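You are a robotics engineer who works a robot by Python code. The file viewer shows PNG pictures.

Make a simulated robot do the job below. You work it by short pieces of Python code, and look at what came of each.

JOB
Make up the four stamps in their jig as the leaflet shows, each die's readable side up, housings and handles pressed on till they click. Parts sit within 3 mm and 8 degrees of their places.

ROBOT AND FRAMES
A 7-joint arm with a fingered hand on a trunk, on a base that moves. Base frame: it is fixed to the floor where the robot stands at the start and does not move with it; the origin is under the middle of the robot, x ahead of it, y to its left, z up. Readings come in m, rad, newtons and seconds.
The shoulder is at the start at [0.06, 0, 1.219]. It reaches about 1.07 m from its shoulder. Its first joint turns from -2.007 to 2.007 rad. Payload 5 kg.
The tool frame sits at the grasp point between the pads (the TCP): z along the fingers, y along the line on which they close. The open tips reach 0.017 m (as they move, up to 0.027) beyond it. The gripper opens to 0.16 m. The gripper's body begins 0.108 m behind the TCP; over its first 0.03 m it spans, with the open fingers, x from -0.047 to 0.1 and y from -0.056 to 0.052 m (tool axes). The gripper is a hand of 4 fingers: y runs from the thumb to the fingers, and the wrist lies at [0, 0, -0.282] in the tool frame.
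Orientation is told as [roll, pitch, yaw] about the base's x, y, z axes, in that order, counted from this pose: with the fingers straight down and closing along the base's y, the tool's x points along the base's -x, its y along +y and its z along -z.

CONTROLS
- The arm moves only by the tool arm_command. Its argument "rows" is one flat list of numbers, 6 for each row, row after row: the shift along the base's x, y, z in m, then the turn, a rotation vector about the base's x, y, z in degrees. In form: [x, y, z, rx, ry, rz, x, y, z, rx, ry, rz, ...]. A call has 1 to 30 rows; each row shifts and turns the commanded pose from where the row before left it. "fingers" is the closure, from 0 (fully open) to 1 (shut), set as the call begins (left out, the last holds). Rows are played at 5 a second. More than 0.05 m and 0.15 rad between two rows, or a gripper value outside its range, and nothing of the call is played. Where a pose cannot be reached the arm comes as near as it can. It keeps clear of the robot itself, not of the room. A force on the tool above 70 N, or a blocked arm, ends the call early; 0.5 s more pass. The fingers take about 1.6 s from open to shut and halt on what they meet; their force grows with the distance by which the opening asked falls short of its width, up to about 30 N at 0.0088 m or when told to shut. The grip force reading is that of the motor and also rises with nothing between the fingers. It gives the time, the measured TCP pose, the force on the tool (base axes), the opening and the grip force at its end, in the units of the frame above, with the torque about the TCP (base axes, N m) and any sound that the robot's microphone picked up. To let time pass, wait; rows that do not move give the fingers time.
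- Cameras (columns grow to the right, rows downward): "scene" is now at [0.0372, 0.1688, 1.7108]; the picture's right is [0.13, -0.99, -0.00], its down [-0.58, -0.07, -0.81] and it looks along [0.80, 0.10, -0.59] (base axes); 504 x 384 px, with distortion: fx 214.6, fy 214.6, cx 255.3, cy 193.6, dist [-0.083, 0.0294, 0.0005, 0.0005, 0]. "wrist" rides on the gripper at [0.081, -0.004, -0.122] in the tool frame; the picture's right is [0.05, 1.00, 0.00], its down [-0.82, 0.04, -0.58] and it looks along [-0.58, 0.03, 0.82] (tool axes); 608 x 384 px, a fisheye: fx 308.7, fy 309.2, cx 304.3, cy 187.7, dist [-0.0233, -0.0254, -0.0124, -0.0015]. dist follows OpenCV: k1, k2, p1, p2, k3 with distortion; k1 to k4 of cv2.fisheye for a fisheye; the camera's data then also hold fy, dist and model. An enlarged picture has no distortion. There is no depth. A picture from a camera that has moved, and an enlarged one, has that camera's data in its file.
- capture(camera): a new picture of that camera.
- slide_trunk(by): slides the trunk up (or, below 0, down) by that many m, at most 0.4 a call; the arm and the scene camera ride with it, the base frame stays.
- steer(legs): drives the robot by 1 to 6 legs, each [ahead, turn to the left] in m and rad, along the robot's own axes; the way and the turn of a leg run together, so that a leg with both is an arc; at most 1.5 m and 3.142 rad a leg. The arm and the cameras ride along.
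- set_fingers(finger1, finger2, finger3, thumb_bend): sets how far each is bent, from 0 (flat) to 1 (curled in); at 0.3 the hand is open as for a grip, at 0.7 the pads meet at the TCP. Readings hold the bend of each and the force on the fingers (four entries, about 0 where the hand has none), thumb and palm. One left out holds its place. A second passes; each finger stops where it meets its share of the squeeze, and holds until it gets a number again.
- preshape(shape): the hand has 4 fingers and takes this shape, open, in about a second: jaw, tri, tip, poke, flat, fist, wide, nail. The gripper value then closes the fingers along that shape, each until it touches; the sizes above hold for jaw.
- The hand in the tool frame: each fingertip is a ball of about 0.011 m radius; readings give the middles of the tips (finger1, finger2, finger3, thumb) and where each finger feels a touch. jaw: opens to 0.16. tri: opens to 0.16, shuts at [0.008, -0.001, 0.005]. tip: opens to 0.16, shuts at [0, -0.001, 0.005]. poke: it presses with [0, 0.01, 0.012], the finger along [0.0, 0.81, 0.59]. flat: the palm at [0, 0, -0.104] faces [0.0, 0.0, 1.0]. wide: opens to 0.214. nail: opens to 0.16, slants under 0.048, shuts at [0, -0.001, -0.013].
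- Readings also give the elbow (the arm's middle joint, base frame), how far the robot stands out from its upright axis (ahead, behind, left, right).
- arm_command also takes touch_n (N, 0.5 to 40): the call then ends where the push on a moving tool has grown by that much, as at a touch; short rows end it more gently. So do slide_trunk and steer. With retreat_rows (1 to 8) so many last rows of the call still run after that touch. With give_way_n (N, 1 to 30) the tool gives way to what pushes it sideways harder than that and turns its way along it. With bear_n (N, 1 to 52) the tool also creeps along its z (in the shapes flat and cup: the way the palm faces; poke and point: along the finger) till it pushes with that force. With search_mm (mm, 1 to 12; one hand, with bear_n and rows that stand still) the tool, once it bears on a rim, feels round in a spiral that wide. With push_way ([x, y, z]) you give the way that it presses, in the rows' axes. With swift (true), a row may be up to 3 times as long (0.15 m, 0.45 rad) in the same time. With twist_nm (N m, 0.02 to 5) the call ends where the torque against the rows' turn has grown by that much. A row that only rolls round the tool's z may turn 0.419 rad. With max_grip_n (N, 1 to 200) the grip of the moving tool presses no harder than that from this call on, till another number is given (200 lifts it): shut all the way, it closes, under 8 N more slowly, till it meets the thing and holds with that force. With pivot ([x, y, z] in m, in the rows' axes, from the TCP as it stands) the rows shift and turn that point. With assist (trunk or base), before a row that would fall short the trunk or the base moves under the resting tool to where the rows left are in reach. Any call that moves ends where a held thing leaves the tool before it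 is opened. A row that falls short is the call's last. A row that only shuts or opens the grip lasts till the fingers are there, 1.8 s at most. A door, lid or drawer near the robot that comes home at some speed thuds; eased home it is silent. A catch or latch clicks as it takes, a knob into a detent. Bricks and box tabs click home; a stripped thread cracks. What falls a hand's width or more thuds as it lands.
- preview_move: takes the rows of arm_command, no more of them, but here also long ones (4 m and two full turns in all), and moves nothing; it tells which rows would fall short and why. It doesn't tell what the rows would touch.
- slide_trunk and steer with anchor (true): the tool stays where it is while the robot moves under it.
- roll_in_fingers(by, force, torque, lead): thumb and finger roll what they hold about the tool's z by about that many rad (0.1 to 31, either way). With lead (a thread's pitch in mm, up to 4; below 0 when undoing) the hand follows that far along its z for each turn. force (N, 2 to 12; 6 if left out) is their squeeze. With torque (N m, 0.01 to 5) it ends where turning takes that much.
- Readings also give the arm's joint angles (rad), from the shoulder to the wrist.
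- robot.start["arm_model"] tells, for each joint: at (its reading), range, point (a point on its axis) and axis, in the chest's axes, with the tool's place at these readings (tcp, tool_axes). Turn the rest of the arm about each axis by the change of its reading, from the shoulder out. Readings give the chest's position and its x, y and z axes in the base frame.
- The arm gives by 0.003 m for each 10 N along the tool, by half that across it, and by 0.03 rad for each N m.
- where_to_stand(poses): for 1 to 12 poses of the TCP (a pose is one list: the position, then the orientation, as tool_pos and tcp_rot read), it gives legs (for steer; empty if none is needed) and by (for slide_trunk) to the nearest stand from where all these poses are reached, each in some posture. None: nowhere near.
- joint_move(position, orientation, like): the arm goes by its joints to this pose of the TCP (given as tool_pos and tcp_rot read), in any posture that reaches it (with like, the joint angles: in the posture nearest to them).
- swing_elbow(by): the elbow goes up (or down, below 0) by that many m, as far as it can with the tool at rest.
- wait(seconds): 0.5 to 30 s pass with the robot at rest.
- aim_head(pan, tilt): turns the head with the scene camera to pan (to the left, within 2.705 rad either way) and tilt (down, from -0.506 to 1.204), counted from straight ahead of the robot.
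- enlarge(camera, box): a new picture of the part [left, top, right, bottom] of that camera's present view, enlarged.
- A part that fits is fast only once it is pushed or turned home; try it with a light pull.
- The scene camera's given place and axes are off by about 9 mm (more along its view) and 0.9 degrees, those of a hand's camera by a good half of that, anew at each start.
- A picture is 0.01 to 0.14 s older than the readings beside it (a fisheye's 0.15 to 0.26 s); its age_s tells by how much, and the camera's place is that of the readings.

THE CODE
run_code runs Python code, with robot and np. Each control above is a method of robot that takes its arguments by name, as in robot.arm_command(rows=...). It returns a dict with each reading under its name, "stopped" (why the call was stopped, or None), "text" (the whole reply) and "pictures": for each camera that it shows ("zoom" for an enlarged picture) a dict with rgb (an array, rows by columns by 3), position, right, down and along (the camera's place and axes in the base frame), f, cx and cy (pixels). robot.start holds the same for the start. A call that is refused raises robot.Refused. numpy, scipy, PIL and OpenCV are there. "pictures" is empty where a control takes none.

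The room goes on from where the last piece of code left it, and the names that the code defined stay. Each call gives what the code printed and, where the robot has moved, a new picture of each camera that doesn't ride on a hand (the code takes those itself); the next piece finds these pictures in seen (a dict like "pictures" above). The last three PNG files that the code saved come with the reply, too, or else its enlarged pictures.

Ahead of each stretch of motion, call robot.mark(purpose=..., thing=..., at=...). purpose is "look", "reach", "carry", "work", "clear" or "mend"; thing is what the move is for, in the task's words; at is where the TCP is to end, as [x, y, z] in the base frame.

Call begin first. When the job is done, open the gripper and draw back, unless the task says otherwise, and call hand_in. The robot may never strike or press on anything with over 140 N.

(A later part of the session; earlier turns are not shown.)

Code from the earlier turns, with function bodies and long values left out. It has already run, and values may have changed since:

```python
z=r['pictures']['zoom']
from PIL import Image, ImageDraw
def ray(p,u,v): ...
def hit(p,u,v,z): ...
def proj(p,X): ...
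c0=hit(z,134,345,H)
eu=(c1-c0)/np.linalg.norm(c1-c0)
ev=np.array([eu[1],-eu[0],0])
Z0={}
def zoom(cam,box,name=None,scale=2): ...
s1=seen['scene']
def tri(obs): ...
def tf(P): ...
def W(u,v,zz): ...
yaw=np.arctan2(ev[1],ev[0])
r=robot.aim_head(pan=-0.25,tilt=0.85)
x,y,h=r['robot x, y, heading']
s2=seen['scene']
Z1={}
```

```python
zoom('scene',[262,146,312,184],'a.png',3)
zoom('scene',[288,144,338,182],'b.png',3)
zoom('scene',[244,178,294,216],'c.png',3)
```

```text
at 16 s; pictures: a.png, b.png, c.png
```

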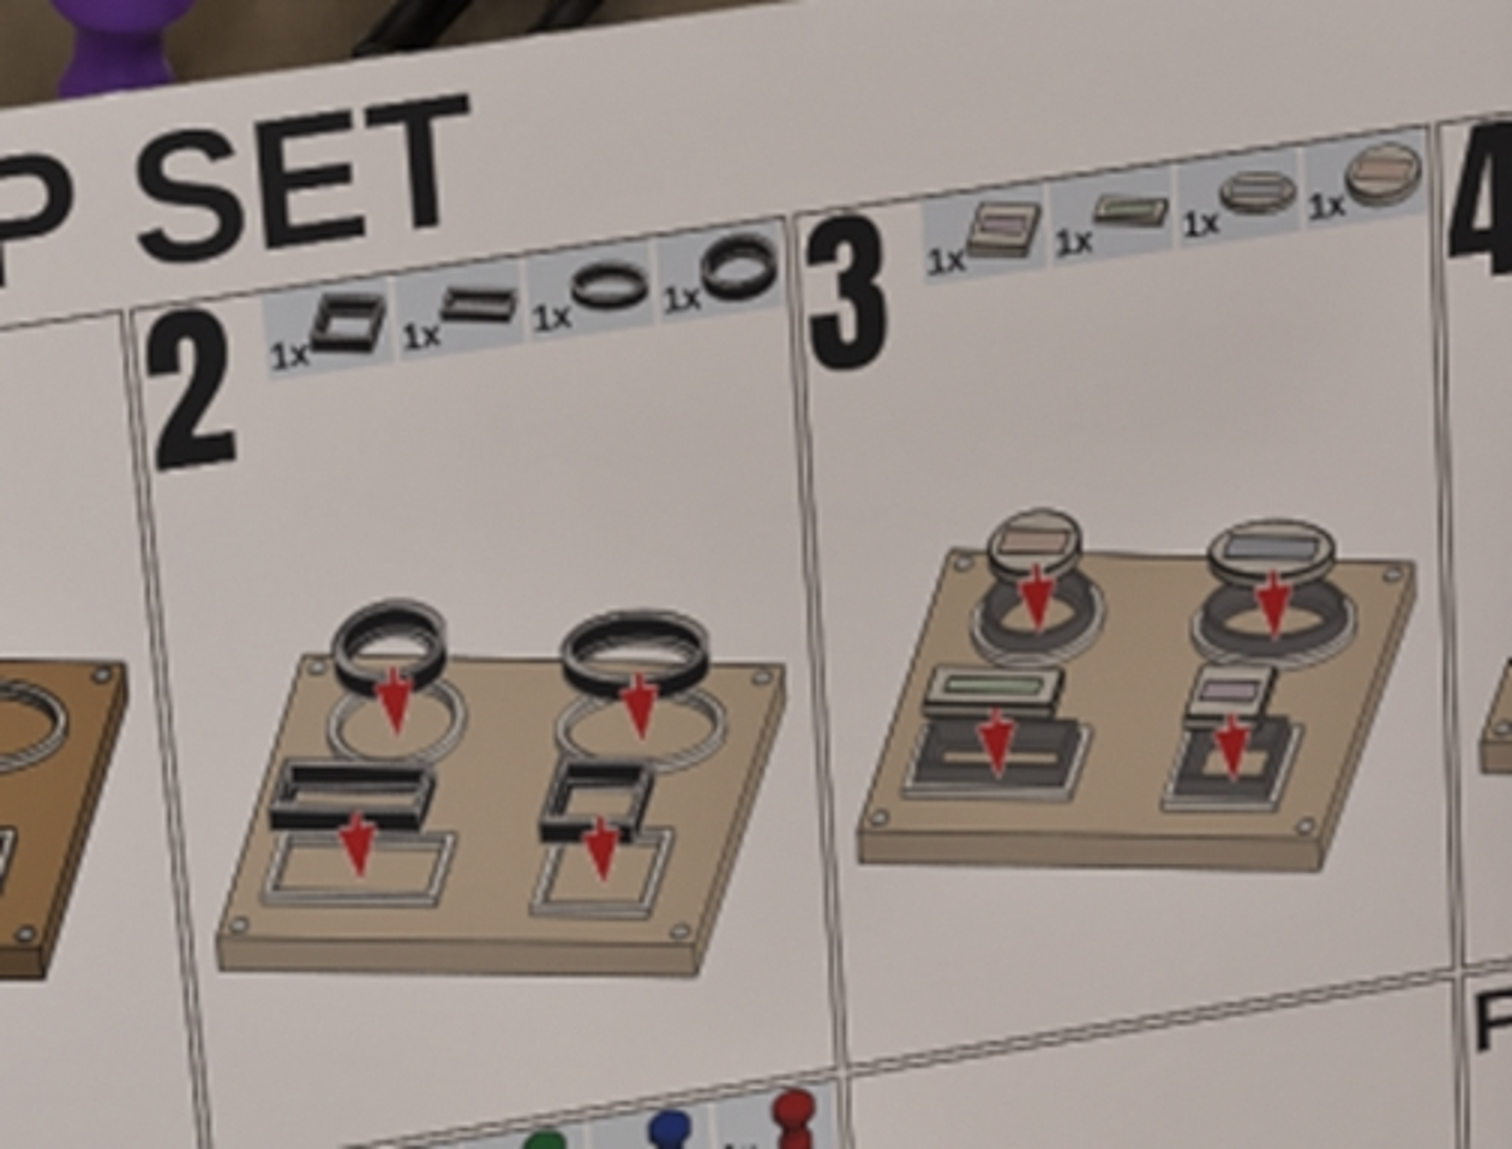

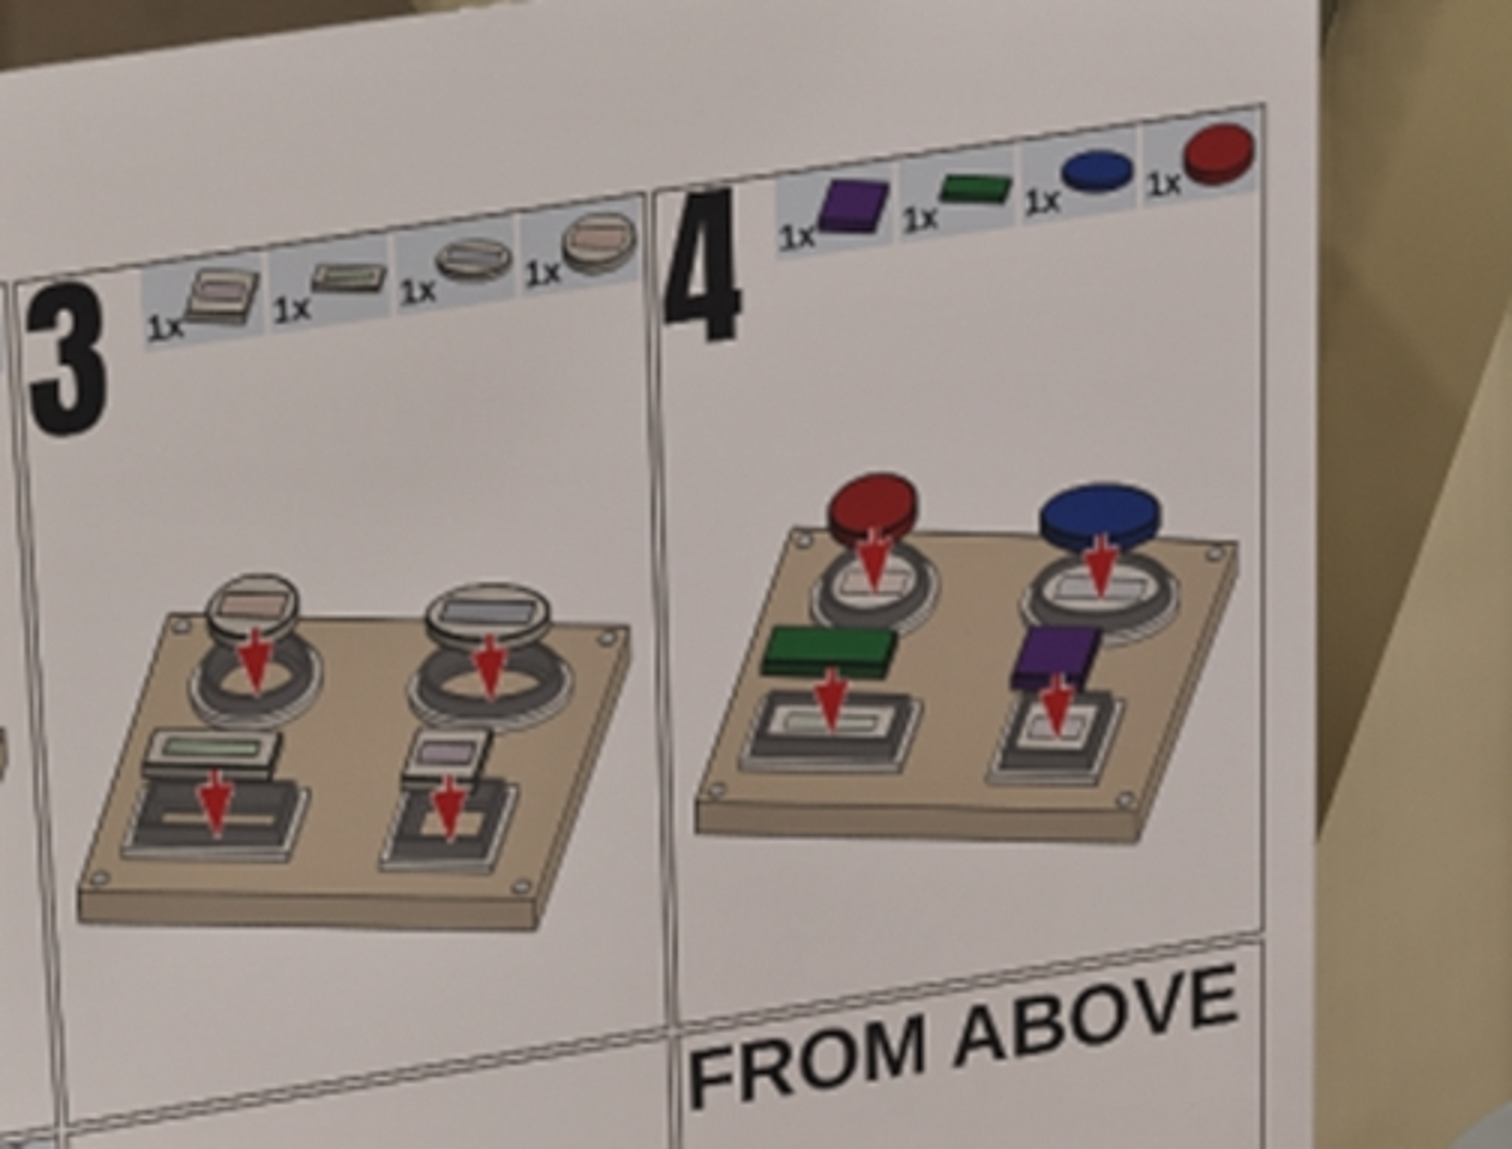

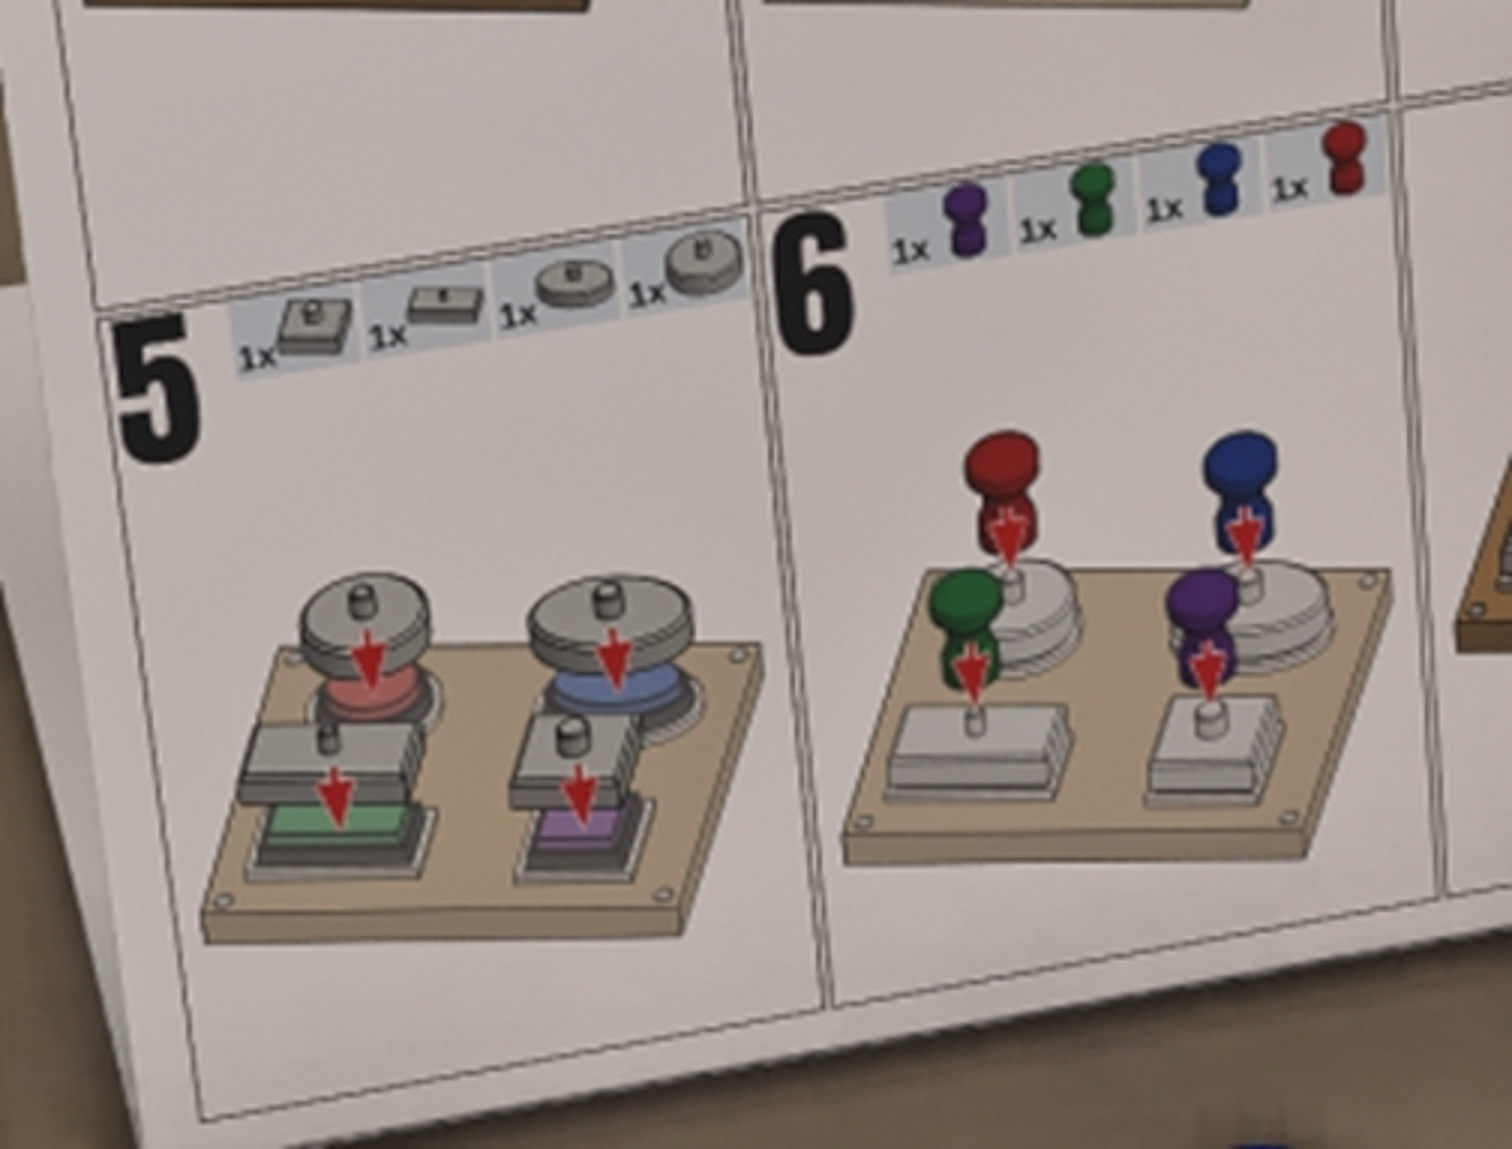

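```python
from scipy.optimize import least_squares
from scipy.spatial.transform import Rotation as Rot
def dn(U,V,s=2): return ((U+.5)/s-.5,(V+.5)/s-.5)
OB={}
def ob(n,p,U,V,s=2): OB.setdefault(n,[]).append((p,)+dn(U,V,s))
for n,a,b in [('sFL',(187,179),(200,709)),('sBL',(454,130),(193,363)),('sFR',(250,365),(730,603)),
 ('r1',(210,173),(218,669)),('r2',(281,161),(214,572)),('r3',(309,229),(418,534)),('r4',(234,242),(427,625)),
 ('q1',(241,285),(545,614)),('q2',(336,267),(529,501)),('q3',(355,318),(665,476)),('q4',(261,337),(683,588)),('redpad',(241,447),(883,628))]:
    ob(n,Z0['c'],*a); ob(n,Z1['j'],*b)
for n,a,b in [('ovpeg',(876,172),(369,306)),('ropeg',(939,313),(675,291))]:
    ob(n,Z0['c'],*a); ob(n,Z1['p'],*b)
for n,a,b in [('d1',(382,298),(576,217)),('d2',(357,321),(609,240)),('d3',(467,336),(666,164)),('d4',(444,356),(697,186))]:
    ob(n,Z0['b'],*a); ob(n,Z1['p'],*b)
ob('lTR',Z0['b'],349,563); ob('lTR',Z1['l'],1361,63,3)
ob('lBL',Z0['c'],372,470); ob('lBL',Z1['l'],233,1104,3)
ob('lTL',z,184,73,1); ob('lTL',Z1['l'],118,233,3)
ob('lBR',z,181,310,1); ob('lBR',Z1['l'],1356,899,3)
ob('ph',Z0['b'],742,478); ob('ph',Z1['l'],464,121,3)
ob('tBR',z,447,254,1); ob('tBR',Z1['l'],885,22,3)
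def corr(p,e):
    R=np.stack([p['right'],p['down'],p['along']],1).astype(float)
    U_,_,Vt=np.linalg.svd(R); R=U_@Vt
    q={k:v for k,v in p.items()}
    q['position']=np.array(p['position'])+R@e[:3]
    R2=R@Rot.from_rotvec(e[3:6]).as_matrix()
    q['right'],q['down'],q['along']=R2.T
    return q
for n,o in OB.items():
    P=tri(o); print(n,tf(P),[np.round(proj(p,P)[0]-[u,v],1) for p,u,v in o])
names=list(OB)
def res(x):
    e=x[:6]; out=[e[:3]/0.006,e[3:]/0.01]
    for i,n in enumerate(names):
        P=x[6+3*i:9+3*i]
        for p,u,v in OB[n]: out.append((proj(corr(p,e),P)[0]-[u,v])/0.6)
    return np.concatenate(out)
x0=np.concatenate([np.zeros(6)]+[tri(OB[n]) for n in names])
sol=least_squares(res,x0,x_scale=0.01,loss='soft_l1')
print(sol.x[:6],np.sqrt(np.diag(np.linalg.inv(sol.jac.T@sol.jac)))[:6],np.std(sol.fun))
for i,n in enumerate(names): print(n,tf(sol.x[6+3*i:9+3*i]))
print(Z0['c']['right'],Z0['c']['along'],Z1['j']['along'],s2['along'],Z1['j']['position'])
```

```text
sFL [0.7338 0.0574 0.8582] [array([ 3.5, -4. ]), array([3.9, 7.7])]
sBL [0.7335 0.2246 0.859 ] [array([ 2.8, -3.8]), array([3.2, 6.3])]
sFR [0.5346 0.0563 0.8608] [array([ 4.1, -4.4]), array([3.9, 7.5])]
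r1 [0.7258 0.0702 0.8642] [array([ 3.1, -3.6]), array([3.4, 6.8])]
r2 [0.7262 0.1141 0.8638] [array([ 3.2, -4. ]), array([3.6, 7.1])]
r3 [0.6484 0.1141 0.8638] [array([ 3.3, -3.9]), array([3.4, 6.7])]
r4 [0.6478 0.0701 0.8652] [array([ 3.7, -4.2]), array([3.8, 7.5])]
q1 [0.604  0.0652 0.8651] [array([ 3.6, -4. ]), array([3.6, 7.1])]
q2 [0.6048 0.1201 0.864 ] [array([ 3.1, -3.7]), array([3.2, 6.2])]
q3 [0.5509 0.1186 0.8656] [array([ 3.3, -3.8]), array([3.2, 6.2])]
q4 [0.5514 0.0656 0.8649] [array([ 3.4, -3.7]), array([3.3, 6.3])]
redpad [0.4789 0.039  0.8502] [array([ 4.1, -4.1]), array([3.7, 6.9])]
ovpeg [0.5896 0.4488 0.8686] [array([ 2.3, -3.6]), array([2.3, 5. ])]
ropeg [0.446  0.4265 0.8683] [array([ 2.6, -3.7]), array([2.1, 4.8])]
d1 [0.483  0.5174 0.8476] [array([ 1.8, -2.7]), array([1.5, 3.4])]
d2 [0.4692 0.4954 0.8469] [array([ 2.4, -3.5]), array([2. , 4.5])]
d3 [0.4318 0.5462 0.849 ] [array([ 1.9, -2.9]), array([1.5, 3.5])]
d4 [0.4193 0.5252 0.8489] [array([ 2.1, -3. ]), array([1.6, 3.7])]
lTR [0.0124 0.2487 1.1149] [array([ 4.2, -5.6]), array([1.8, 4.5])]
lBL [0.4412 0.1008 0.8473] [array([ 3.8, -4.1]), array([2.6, 4.8])]
lTL [0.4403 0.2531 1.1149] [array([ 1.3, -2.1]), array([2.3, 5.5])]
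lBR [0.012  0.0996 0.849 ] [array([ 0.6, -0.6]), array([0.8, 1.1])]
ph [0.2279 0.5896 0.8909] [array([ 1.8, -2.6]), array([0.8, 2.1])]
tBR [-0.0274  0.6949  0.8346] [array([ 1.3, -1.8]), array([1.1, 3. ])]
[ 0.0042 -0.0029  0.0043  0.0052  0.0048  0.0069] [0.0065 0.0064 0.007  0.0019 0.0055 0.0052] 0.8212483360308211
sFL [0.7236 0.0662 0.8722]
sBL [0.7219 0.232  0.8727]
sFR [0.5266 0.0636 0.8744]
r1 [0.7155 0.0786 0.8778]
r2 [0.7156 0.1223 0.8776]
r3 [0.6386 0.1217 0.8773]
r4 [0.6385 0.0781 0.8789]
q1 [0.5951 0.0729 0.8786]
q2 [0.5953 0.1271 0.8774]
q3 [0.542  0.1253 0.8789]
q4 [0.543  0.0726 0.8781]
redpad [0.4716 0.0459 0.8638]
ovpeg [0.5772 0.4528 0.8824]
ropeg [0.435  0.4293 0.882 ]
d1 [0.4707 0.5193 0.8619]
d2 [0.4574 0.4975 0.8612]
d3 [0.4198 0.5473 0.8634]
d4 [0.4076 0.5264 0.8632]
lTR [0.0058 0.2496 1.1245]
lBL [0.4336 0.1067 0.8608]
lTL [0.4306 0.2589 1.1243]
lBR [0.0098 0.0973 0.8635]
ph [0.2172 0.5879 0.9052]
tBR [-0.0351  0.6878  0.8521]
[ 0.1257 -0.9921 -0.0001] [ 0.8042  0.1019 -0.5855] [ 0.1482 -0.6436 -0.7509] [ 0.1482 -0.6436 -0.7509] [0.8848 1.0131 1.6901]
at 16 s; pictures: none, as the robot has not moved
```

```python
Z1['h']=zoom('scene',[325,85,485,207],'a.png')
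w1=robot.capture(camera='wrist')['pictures']['wrist']; Image.fromarray(w1['rgb']).resize((1216,768),Image.BICUBIC).save('b.png')
Z1['g']=zoom('scene',[200,200,440,384],'c.png')
print(tf(hit(s2,304,276,0)),tf(hit(s2,144,313,0)))
print(r['text'])
```

```text
[0.031  0.0351 0.    ] [1.256 0.035 0.   ]
time_s: 16.2
tool_pos: [0.6309, 0.4723, 1.1654]
tcp_rot: [0.0, 0.001, -1.096]
ft_force: [0.1, -0.1, 0.0]
ft_torque: [0.0, 0.0, 0.01]
width: 0.1599
finger_force: 0.0
shape: jaw
bend: [0.3, 0.3, 0.3, 0.3]
finger forces: [0.0, 0.1, 0.0, 0.0, 0.1, 0.0]
fingertips: [[0.03, 0.0898, 0.0061], [-0.0002, 0.0903, 0.0054], [-0.0306, 0.0898, 0.0056], [0.0001, -0.0936, 0.0043]]
joint angles: [1.496, 0.23, 0.789, 1.88, -0.546, 1.302, -2.573]
elbow: [0.698, 0.8359, 1.589]
trunk travel left (down, up): [-0.828, 0.162]
robot x, y, heading: [0.7517, 0.9746, -1.094]
stands out: [0.455, 0.302, 0.345, 0.447]
chest position: [0.7541, 0.9723, 1.2195]
chest axes: [[0.4583, -0.8888, 0.0], [0.8888, 0.4583, 0.0001], [0.0, -0.0001, 1.0]]
head pan, tilt: [-0.25, 0.85]
at 16 s; pictures: a.png, b.png, c.png
```

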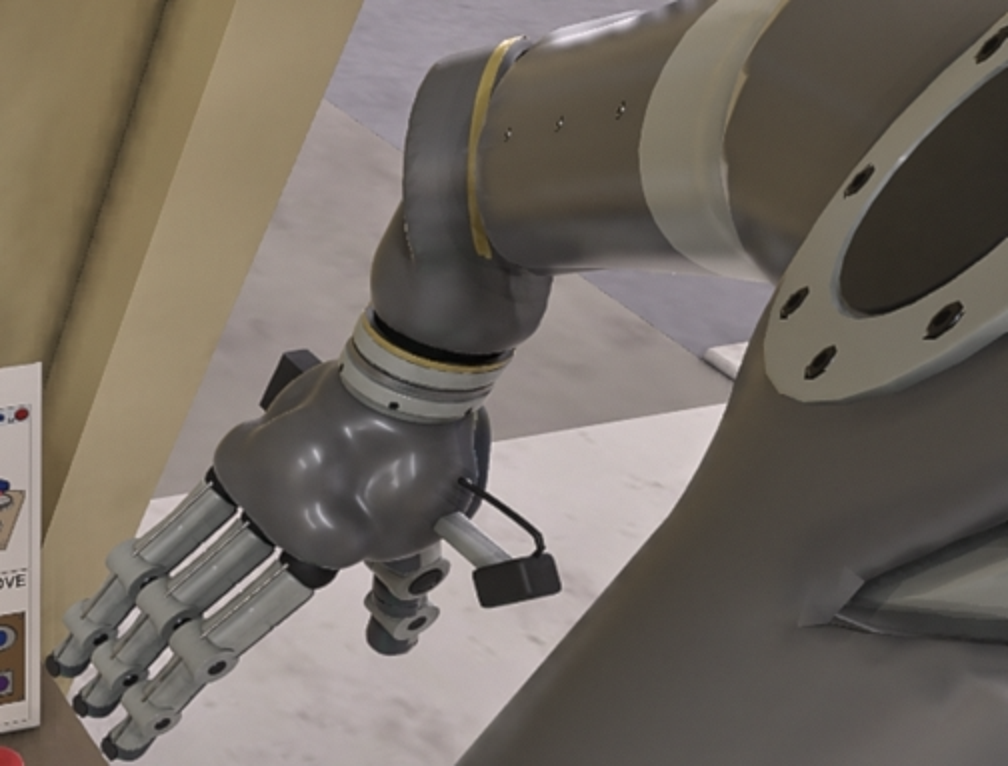

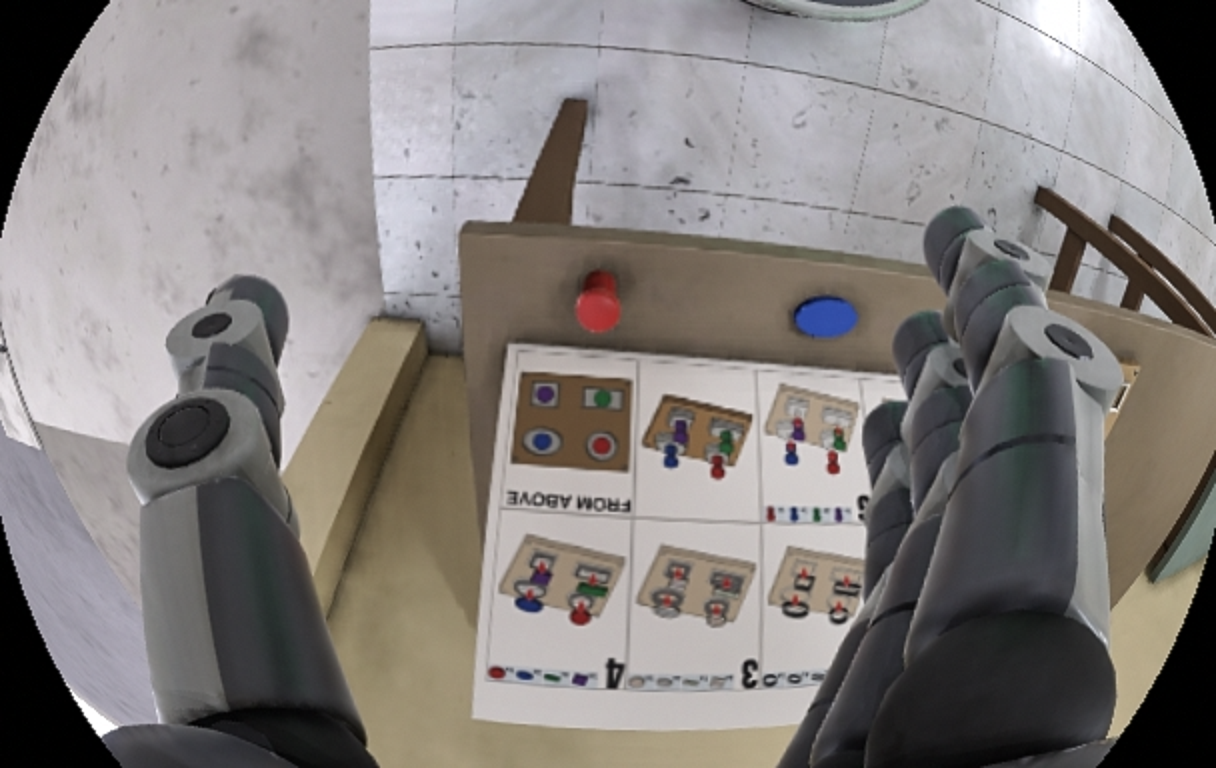

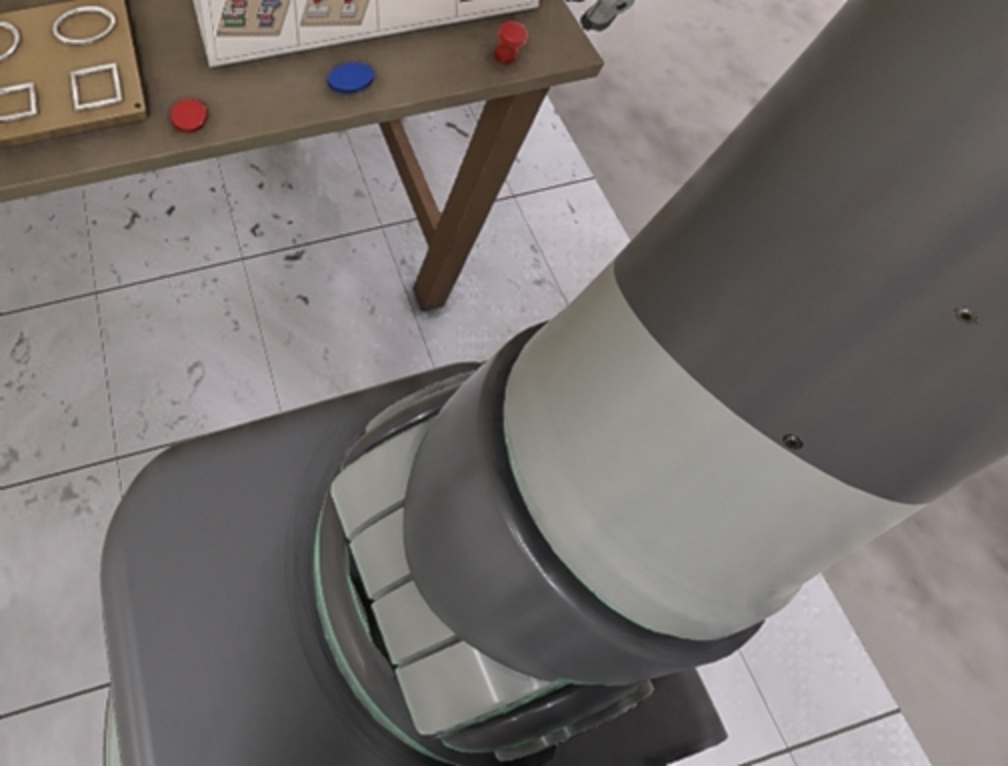

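```python
PHI=np.arctan2(ev[1],ev[0])-np.pi/2
RW=Rot.from_euler('z',PHI).as_matrix(); OW=np.array([c0[0],c0[1],0.])
def B(p): return OW+RW@np.array(p,float)      # work -> base
def Wk(P): return (np.array(P,float)-OW)@RW   # base -> work
R0=np.diag([-1.,1,-1])
last=r
def toolR(r): return Rot.from_euler('xyz',r['tcp_rot']).as_matrix()@R0
def wrap(a): return (a+180)%360-180
def st(r=None):
    r=r or last
    Rw=Rot.from_matrix(RW.T@Rot.from_euler('xyz',r['tcp_rot']).as_matrix())
    return Wk(r['tool_pos']),Rw
def show(r=None):
    r=r or last; p,Rw=st(r); x,y,h=r['robot x, y, heading']
    print('t',r['time_s'],'stop',r['stopped'],'| p',p,'rpy',np.round(Rw.as_euler('xyz',degrees=True),1),'F',np.round(np.array(r['ft_force'])@RW,1),'w',r['width'],'grip',r['finger_force'])
    print('   tips',r['fingertips'][1],r['fingertips'][3],'ff',r['finger forces'],'q',r['joint angles'],'elbow',Wk(r['elbow']),'chest',Wk(r['chest position']),round(wrap(np.degrees(h-PHI)),1))
    known={'stopped','text','time_s','tool_pos','tcp_rot','ft_force','ft_torque','width','finger_force','shape','bend','finger forces','fingertips','joint angles','elbow','trunk travel left (down, up)','robot x, y, heading','stands out','chest position','chest axes','head pan, tilt','pictures'}
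    for l in r['text'].split('\n'):
        if l.split(':')[0] not in known: print('   >>',l)
def ori(a,tx=0,ty=0): return Rot.from_rotvec([tx,ty,0],degrees=True)*Rot.from_euler('z',a,degrees=True)
from scipy.interpolate import PchipInterpolator
def plan(wps,step=0.04,rstep=7.5,start=None,ease=True):
    # wps: (x,y,z,a[,tx,ty]) in the work frame; a is continuous from the present angle
    p0,Rw=start or st()
    zt=Rw.apply([0,0,1]); ax=np.cross([0,0,1],zt); s=np.linalg.norm(ax); tv=np.degrees(ax/max(s,1e-9)*np.arcsin(s))
    a0=(Rot.from_rotvec(-tv,degrees=True)*Rw).as_euler('xyz',degrees=True)[2]
    K=[np.r_[p0,a0,tv[:2]]]+[np.r_[w,np.zeros(6-len(w))] for w in wps]
    K=np.array(K,float)
    def cost(K): 
        d=np.diff(K,axis=0); return np.maximum(np.linalg.norm(d[:,:3],axis=1)/step,np.linalg.norm(d[:,3:],axis=1)/rstep)+1e-6
    t=np.r_[0,np.cumsum(cost(K))]
    tt=np.linspace(0,t[-1],400); D=PchipInterpolator(t,K)(tt)
    s=np.r_[0,np.cumsum(cost(D))]
    n=max(1,int(np.ceil(s[-1]-0.02)))
    w=np.ones(n)
    if ease and n>=3: w=np.r_[0.5,np.ones(n-1),0.5] if n<6 else np.r_[0.45,np.ones(n-1),0.6,0.25]
    ss=np.r_[0,np.cumsum(w)]/w.sum()*s[-1]
    Q=np.stack([np.interp(ss,s,D[:,i]) for i in range(6)],1)
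    rows=[]; Rp=Rw
    for i in range(1,len(Q)):
        Rn=ori(*Q[i,3:]); rows.append(np.r_[RW@(Q[i,:3]-Q[i-1,:3]),RW@(Rn*Rp.inv()).as_rotvec(degrees=True)]); Rp=Rn
    return np.array(rows),Q
def cmd(rows,**kw):
    global last
    rows=np.array(rows,float).reshape(-1,6)
    for i in range(0,len(rows),30):
        last=robot.arm_command(rows=[float(round(x,6)) for x in rows[i:i+30].ravel()],**kw)
        if last['stopped']: break
    show(); return last
def go(wps,step=0.04,rstep=7.5,ease=True,**kw): return cmd(plan(wps,step,rstep,ease=ease)[0],**kw)
def prev(wps,**kw):
    rows=plan(wps,**kw)[0]; print(len(rows),robot.preview_move(rows=[float(x) for x in rows[:30].ravel()])['text'])
def rel(d,n=1,da=0,**kw): return cmd([np.r_[RW@np.array(d,float)/n,0,0,da/n]]*n,**kw)
def mark(purpose,thing,at): robot.mark(purpose=purpose,thing=thing,at=[float(x) for x in B(at[:3])])
show()
prev([(-0.35,-0.09,1.15,50),(-0.60,0.02,1.06,0)])
```

```text
t 16.2 stop None | p [-0.0812 -0.1034  1.1654] rpy [ 0.   0.1 91. ] F [-0.   0.1  0. ] w 0.1599 grip 0.0
   tips [-0.0002, 0.0903, 0.0054] [0.0001, -0.0936, 0.0043] ff [0.0, 0.1, 0.0, 0.0, 0.1, 0.0] q [1.496, 0.23, 0.789, 1.88, -0.546, 1.302, -2.573] elbow [-0.302 -0.4    1.589] chest [-0.4125 -0.4976  1.2195] 91.1
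17 every row is in reach
fingertips at the last pose, as now bent (base frame): [[1.217, 0.523, 1.055], [1.19, 0.51, 1.055], [1.163, 0.496, 1.055], [1.11, 0.674, 1.057]]
at 16 s; pictures: scene
```

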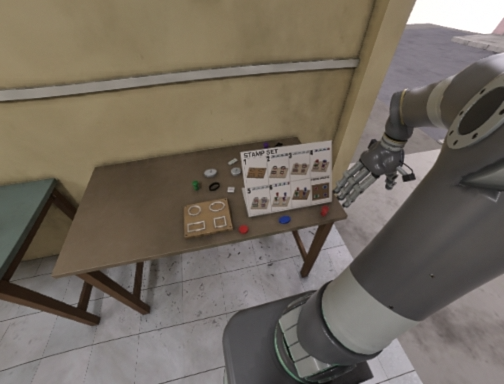

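```python
WP=[]
def wcap(name=None,scale=2):
    r=robot.capture(camera='wrist'); p=r['pictures']['wrist']; p['r']=last; WP.append(p)
    if name: Image.fromarray(p['rgb']).resize((608*scale,384*scale),Image.BICUBIC).save(name)
    return p
mark('reach','oval ring',(-0.63,0.05,1.03))
last=robot.preshape(shape='nail'); show()
go([(-0.3,-0.09,1.15,78),(-0.52,-0.03,1.10,55)],fingers=0.7)
print(last['text'])
wA=wcap('a.png')
```

```text
t 17.1 stop None | p [-0.0812 -0.1034  1.1654] rpy [ 0.   0.1 91. ] F [ 0.3  0.1 -0.1] w 0.1599 grip 0.1
   tips [-0.0002, 0.0903, 0.0054] [0.0001, -0.0936, 0.0043] ff [0.0, 0.0, 0.0, 0.0, 0.1, 0.0] q [1.496, 0.23, 0.789, 1.88, -0.546, 1.302, -2.573] elbow [-0.302 -0.4    1.589] chest [-0.4125 -0.4976  1.2195] 91.1
t 20.6 stop None | p [-0.5196 -0.031   1.0995] rpy [-0.2  0.1 54.9] F [-0.1 -0.   0.7] w 0.0492 grip 0.0
   tips [-0.0007, 0.0336, -0.0111] [0.0002, -0.0358, -0.0139] ff [0.1, 0.0, 0.0, 0.0, 0.1, 0.0] q [0.846, 0.332, 1.225, 2.115, -0.688, 1.114, -0.649] elbow [-0.3372 -0.3138  1.5804] chest [-0.413  -0.4979  1.2197] 91.1
   >> joints allow a turn about the tool's z of: [3.84, -2.618]
time_s: 20.6
tool_pos: [1.0562, 0.6009, 1.0995]
tcp_rot: [-0.003, 0.001, -1.726]
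ft_force: [0.1, 0.1, 0.7]
ft_torque: [0.0, -0.01, 0.0]
width: 0.0492
finger_force: 0.0
shape: nail
bend: [0.04, 0.62, 0.04, 0.45]
finger forces: [0.1, 0.0, 0.0, 0.0, 0.1, 0.0]
fingertips: [[0.0298, 0.1214, -0.0113], [-0.0007, 0.0336, -0.0111], [-0.0294, 0.1204, -0.0113], [0.0002, -0.0358, -0.0139]]
joint angles: [0.846, 0.332, 1.225, 2.115, -0.688, 1.114, -0.649]
elbow: [0.7677, 0.7741, 1.5804]
joints allow a turn about the tool's z of: [3.84, -2.618]
trunk travel left (down, up): [-0.828, 0.162]
robot x, y, heading: [0.7517, 0.9746, -1.094]
stands out: [0.582, 0.302, 0.345, 0.345]
chest position: [0.7544, 0.9727, 1.2197]
chest axes: [[0.4582, -0.8888, 0.0001], [0.8888, 0.4582, -0.0003], [0.0002, 0.0003, 1.0]]
head pan, tilt: [-0.25, 0.85]
at 21 s; pictures: scene, a.png
```

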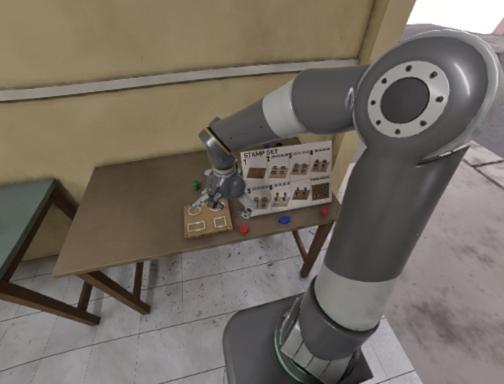

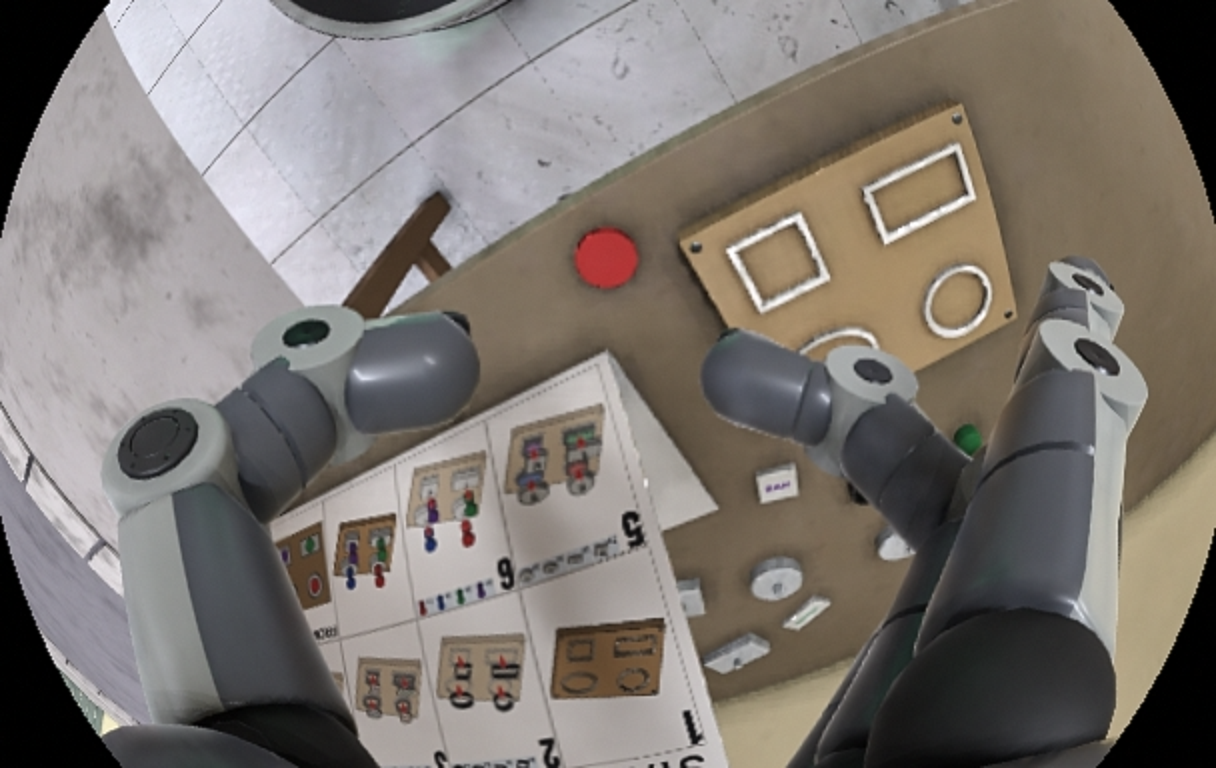

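```python
def wz(box,name=None,scale=2):
    p=zoom('wrist',box,name,scale); p['r']=last; return p
ZA={}
ZA['j']=wz([325,35,525,185],'a.png')
ZA['f']=wz([160,130,440,260],'b.png')
ZA['s']=zoom('scene',[180,160,264,224],'c.png')
ZA['p']=wz([320,210,480,350])
print({k:(v.shape if k=='rgb' else v) for k,v in ZA['j'].items() if k!='r'})
```

```text
{'position': array([1.0665, 0.6816, 1.2201]), 'right': array([ 0.9948, -0.1022, -0.0013]), 'down': array([-0.0828, -0.8135,  0.5757]), 'along': array([-0.06  , -0.5726, -0.8176]), 'f': 614.6, 'cx': -41.6, 'cy': 530.8, 'age_s': 0.207, 'rgb': (608, 608, 3)}
at 21 s; pictures: a.png, b.png, c.png
```

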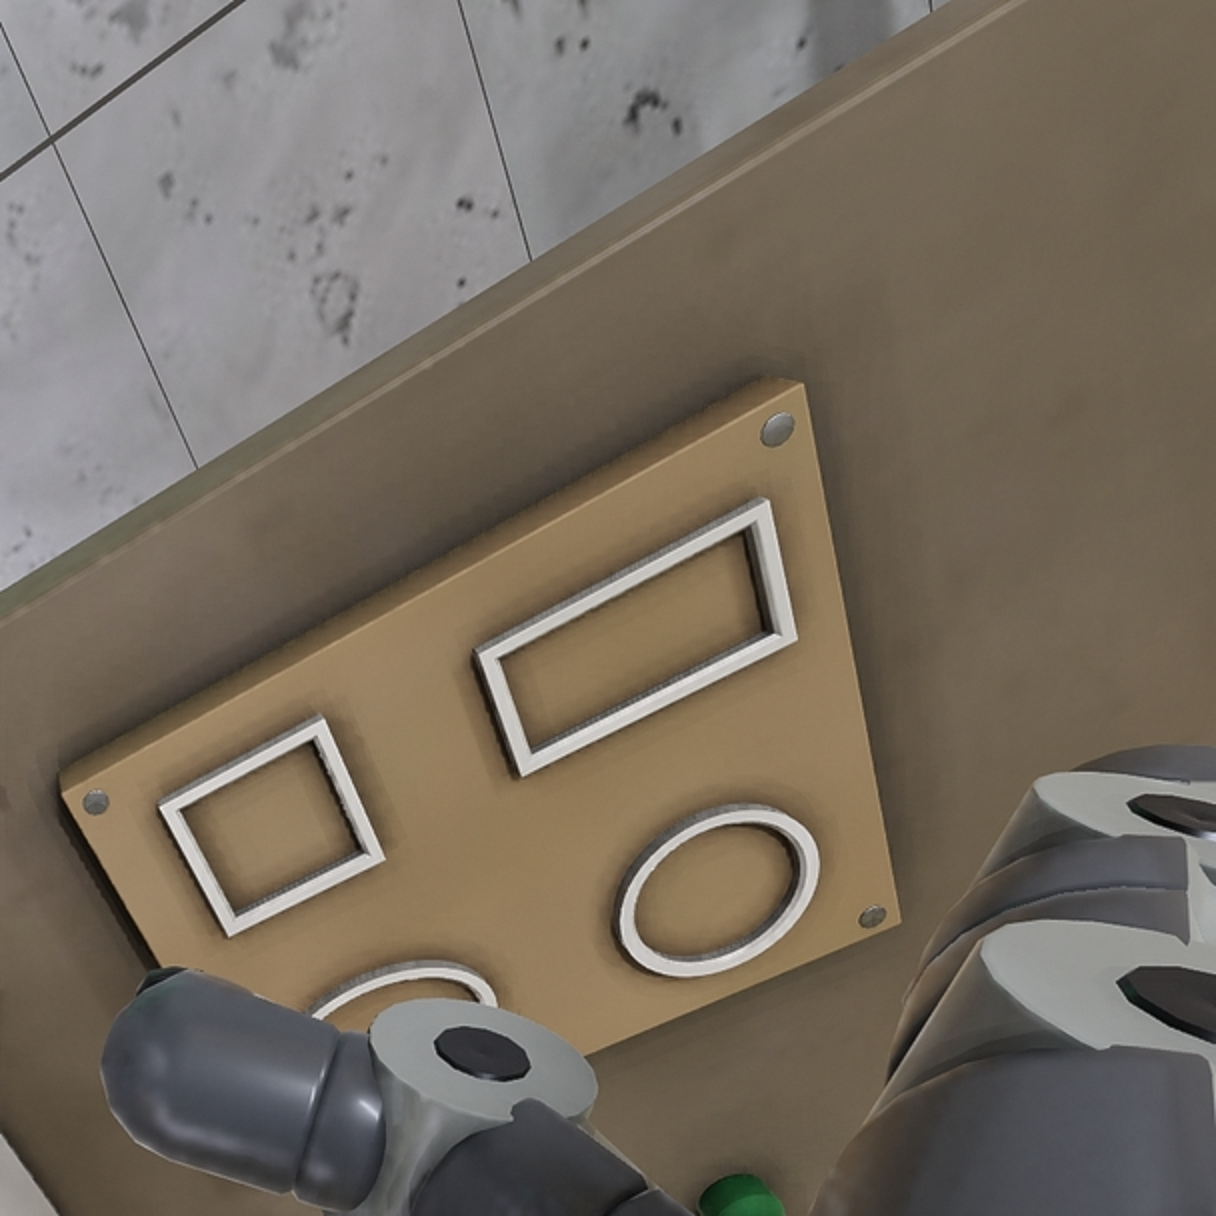

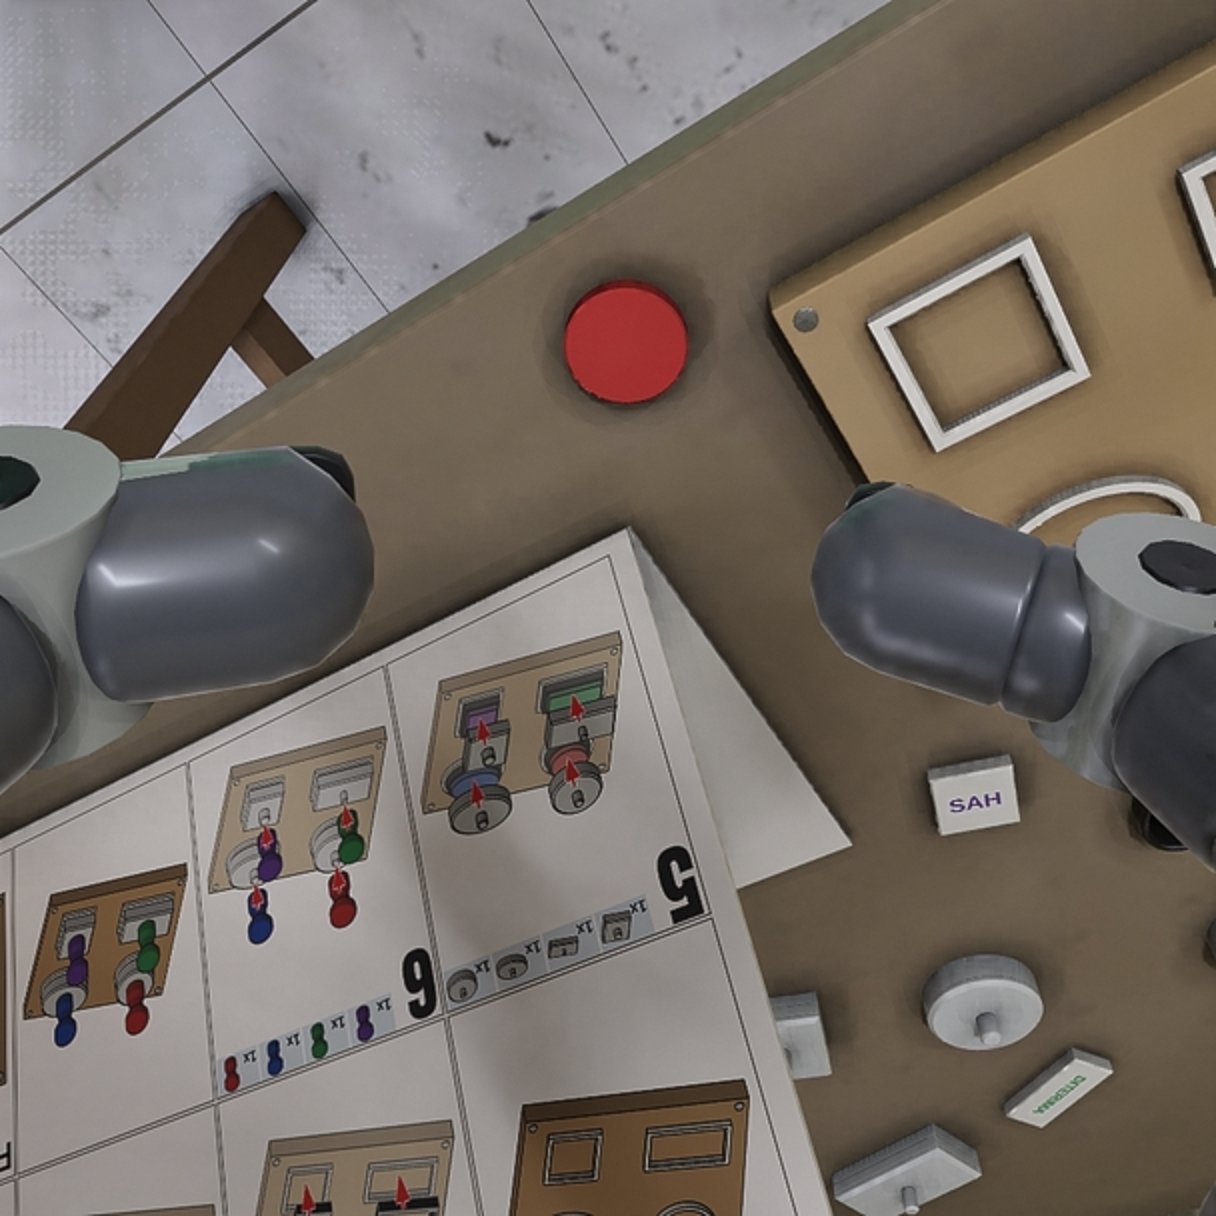

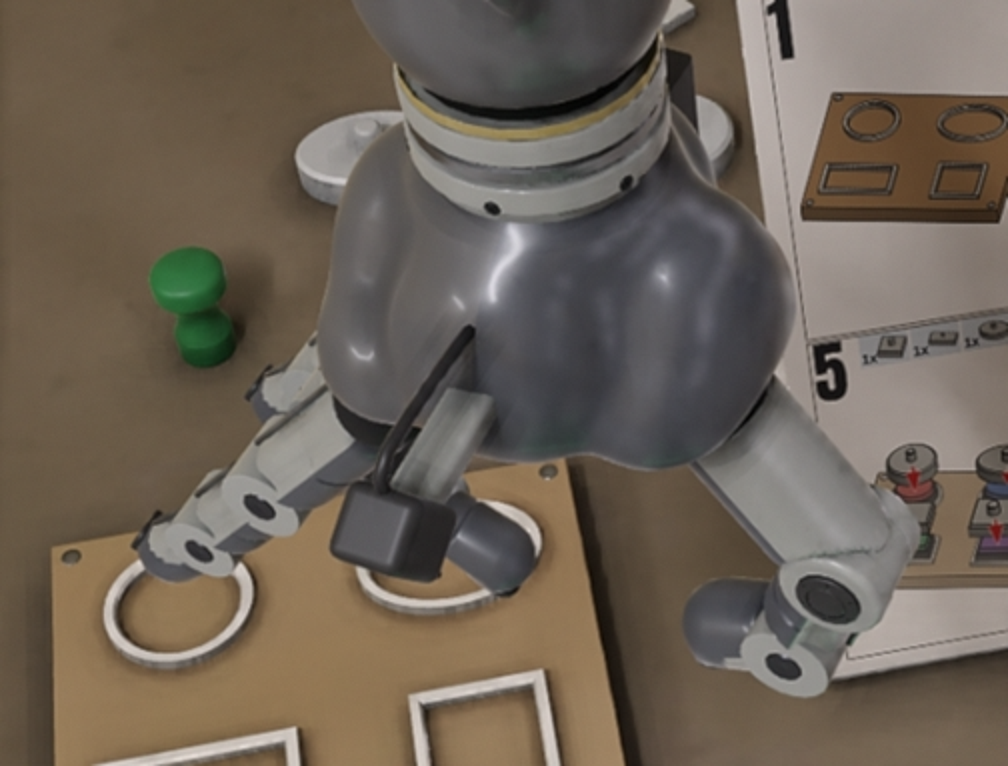

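```python
for n,a in dict(sFL=(777,429),sBL=(872,916),sFR=(96,802),r1=(768,501),r2=(797,638),r3=(522,775),r4=(476,654),q1=(322,719),q2=(385,858),q3=(230,936),q4=(160,807)).items(): ob(n,ZA['j'],*a)
for n,a in dict(redpad=(626,345),lBL=(629,528),ropeg=(989,1036),d1=(1112,1071),d2=(1075,1055),d3=(1042,1127),d4=(1005,1111)).items(): ob(n,ZA['f'],*a)
ob('lBR',w1,507,344); ob('lTR',w1,472,717)
for n,a,b in [('s1',(1013,762),(573,563)),('s2',(1020,821),(580,504)),('s3',(941,835),(659,506)),('s4',(931,776),(652,565))]:
    ob(n,ZA['f'],*a); ob(n,Z1['p'],*b)
ob('lbase',ZA['f'],851,845); ob('lbase',Z1['p'],744,514)
def iswrist(p): return p.get('model')=='fisheye' or p['rgb'].shape[1]==608
# ball outlines in ZA['f']
BALL=[(ZA['f'],3,[(374,575),(368,535),(357,505),(365,615),(345,645),(320,665)]),(ZA['f'],1,[(812,580),(817,548),(832,520),(818,615),(838,645),(870,665)])]
def tipB(r,i): return np.array(r['tool_pos'])+toolR(r)@np.array(r['fingertips'][i])
def res(x):
    es,ew=x[:6],x[6:12]; out=[es[:3]/0.006,es[3:]/0.01,ew[:3]/0.0035,ew[3:]/0.006]
    for i,n in enumerate(names):
        P=x[14+3*i:17+3*i]
        for p,u,v in OB[n]: out.append((proj(corr(p,ew if iswrist(p) else es),P)[0]-[u,v])/0.7)
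    for k,(p,i,pts) in enumerate(BALL):
        C=tipB(p['r'],i); q=corr(p,ew)
        for U,V in pts:
            o,d=ray(q,*dn(U,V)); out.append([(np.linalg.norm(np.cross(C-o,d))-x[12+k])/0.001])
    out.append((x[12:14]-0.0115)/0.001)
    return np.concatenate(out)
names=list(OB)
x0=np.concatenate([np.zeros(12),[.011,.011]]+[tri(OB[n]) for n in names])
sol=least_squares(res,x0,x_scale=0.01,loss='soft_l1')
sd=np.sqrt(np.diag(np.linalg.inv(sol.jac.T@sol.jac)))
print(sol.x[:14],'\n',sd[:14],np.std(sol.fun))
ES,EW=sol.x[:6],sol.x[6:12]
PT={n:Wk(sol.x[14+3*i:17+3*i]) for i,n in enumerate(names)}
for n in names: print(n,PT[n],[np.round(proj(corr(p,EW if iswrist(p) else ES),B(PT[n]))[0]-[u,v],1) for p,u,v in OB[n]])
```

```text
[ 0.0045  0.0043  0.0128  0.0064  0.0034  0.0059  0.0017  0.0048  0.0032  0.0015 -0.0034 -0.0039  0.0115  0.0103] 
 [0.0026 0.0016 0.0037 0.0014 0.0022 0.0023 0.0011 0.0007 0.0019 0.0019 0.0023 0.0033 0.0007 0.0008] 0.67058503726041
sFL [-0.7235  0.0646  0.8652] [array([-0.1, -0.1]), array([0.1, 0.4]), array([0.1, 0.2])]
sBL [-0.7223  0.2302  0.8657] [array([ 0. , -0.1]), array([-0.1, -0. ]), array([-0.1, -0. ])]
sFR [-0.5274  0.0625  0.8669] [array([ 0.3, -0.4]), array([0.1, 0.7]), array([0. , 0.2])]
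r1 [-0.7155  0.078   0.8713] [array([0.3, 0. ]), array([-0.2, -1.7]), array([-0.3, -0.7])]
r2 [-0.7158  0.1206  0.8704] [array([-0.2, -0. ]), array([-0.1,  0.3]), array([0. , 0.3])]
r3 [-0.6393  0.1204  0.87  ] [array([-0.1,  0. ]), array([-0.3,  0. ]), array([-0.2,  0.1])]
r4 [-0.6386  0.077   0.8717] [array([ 0.3, -0.2]), array([0.4, 0. ]), array([ 0.1, -0.2])]
q1 [-0.5953  0.0719  0.8715] [array([0.1, 0. ]), array([ 0.4, -0.3]), array([ 0.2, -0.4])]
q2 [-0.5957  0.1254  0.8701] [array([-0.7,  0.6]), array([0.3, 0.2]), array([0.6, 0.5])]
q3 [-0.5433  0.1243  0.8713] [array([-0.2,  0.2]), array([-0.6, -0.1]), array([-0.3,  0.1])]
q4 [-0.5436  0.072   0.871 ] [array([-0.1,  0.3]), array([-0.1, -0.9]), array([-0.1, -0.4])]
redpad [-0.4726  0.0447  0.8562] [array([-0.3, -0. ]), array([0.1, 0.7]), array([0.2, 0.8])]
ovpeg [-0.5785  0.4508  0.8751] [array([ 0.2, -0.3]), array([0.1, 0.3])]
ropeg [-0.4363  0.4273  0.8749] [array([ 0.1, -0.2]), array([0.6, 0.2]), array([ 0.4, -0. ])]
d1 [-0.4718  0.5169  0.8555] [array([-0.3,  0.3]), array([ 0.5, -1. ]), array([ 0.5, -0.4])]
d2 [-0.4593  0.4957  0.8542] [array([ 0.3, -0.7]), array([-0.1,  0.1]), array([-0.4, -0.2])]
d3 [-0.4219  0.5455  0.8563] [array([-0. , -0.1]), array([-0.2, -0.4]), array([-0.4, -0.3])]
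d4 [-0.4098  0.5248  0.8552] [array([-0. ,  0.3]), array([-0.3,  0.3]), array([-0. ,  0.7])]
lTR [-0.0084  0.2493  1.1155] [array([ 0.1, -0.1]), array([-0.1,  0.5]), array([-0.3,  0.3])]
lBL [-0.435   0.1061  0.8531] [array([ 0.2, -0.1]), array([-0.2,  0.1]), array([-0.2, -0. ])]
lTL [-0.4319  0.2576  1.1159] [array([ 0.1, -0.3]), array([0. , 0.1])]
lBR [-0.0098  0.1004  0.8521] [array([-1.9,  3. ]), array([-0.3, -0.9]), array([ 0.1, -0.1])]
ph [-0.2198  0.5863  0.8975] [array([-0.1,  0.2]), array([-0.1, -0.3])]
tBR [0.0317 0.6864 0.8446] [array([ 0.5, -1.5]), array([0.2, 0.7])]
s1 [-0.5092  0.2867  0.8538] [array([-0.3, -0.2]), array([-0.3, -0.3])]
s2 [-0.5006  0.313   0.8616] [array([0.6, 0.2]), array([0.5, 0.3])]
s3 [-0.4665  0.3116  0.8537] [array([-0.1, -0.1]), array([-0.1, -0.1])]
s4 [-0.4748  0.2867  0.8435] [array([-0.2, -0.2]), array([-0.2, -0.3])]
lbase [-0.4302  0.2982  0.8528] [array([0.2, 0.2]), array([0.1, 0.2])]
at 21 s; pictures: none, as the robot has not moved
```

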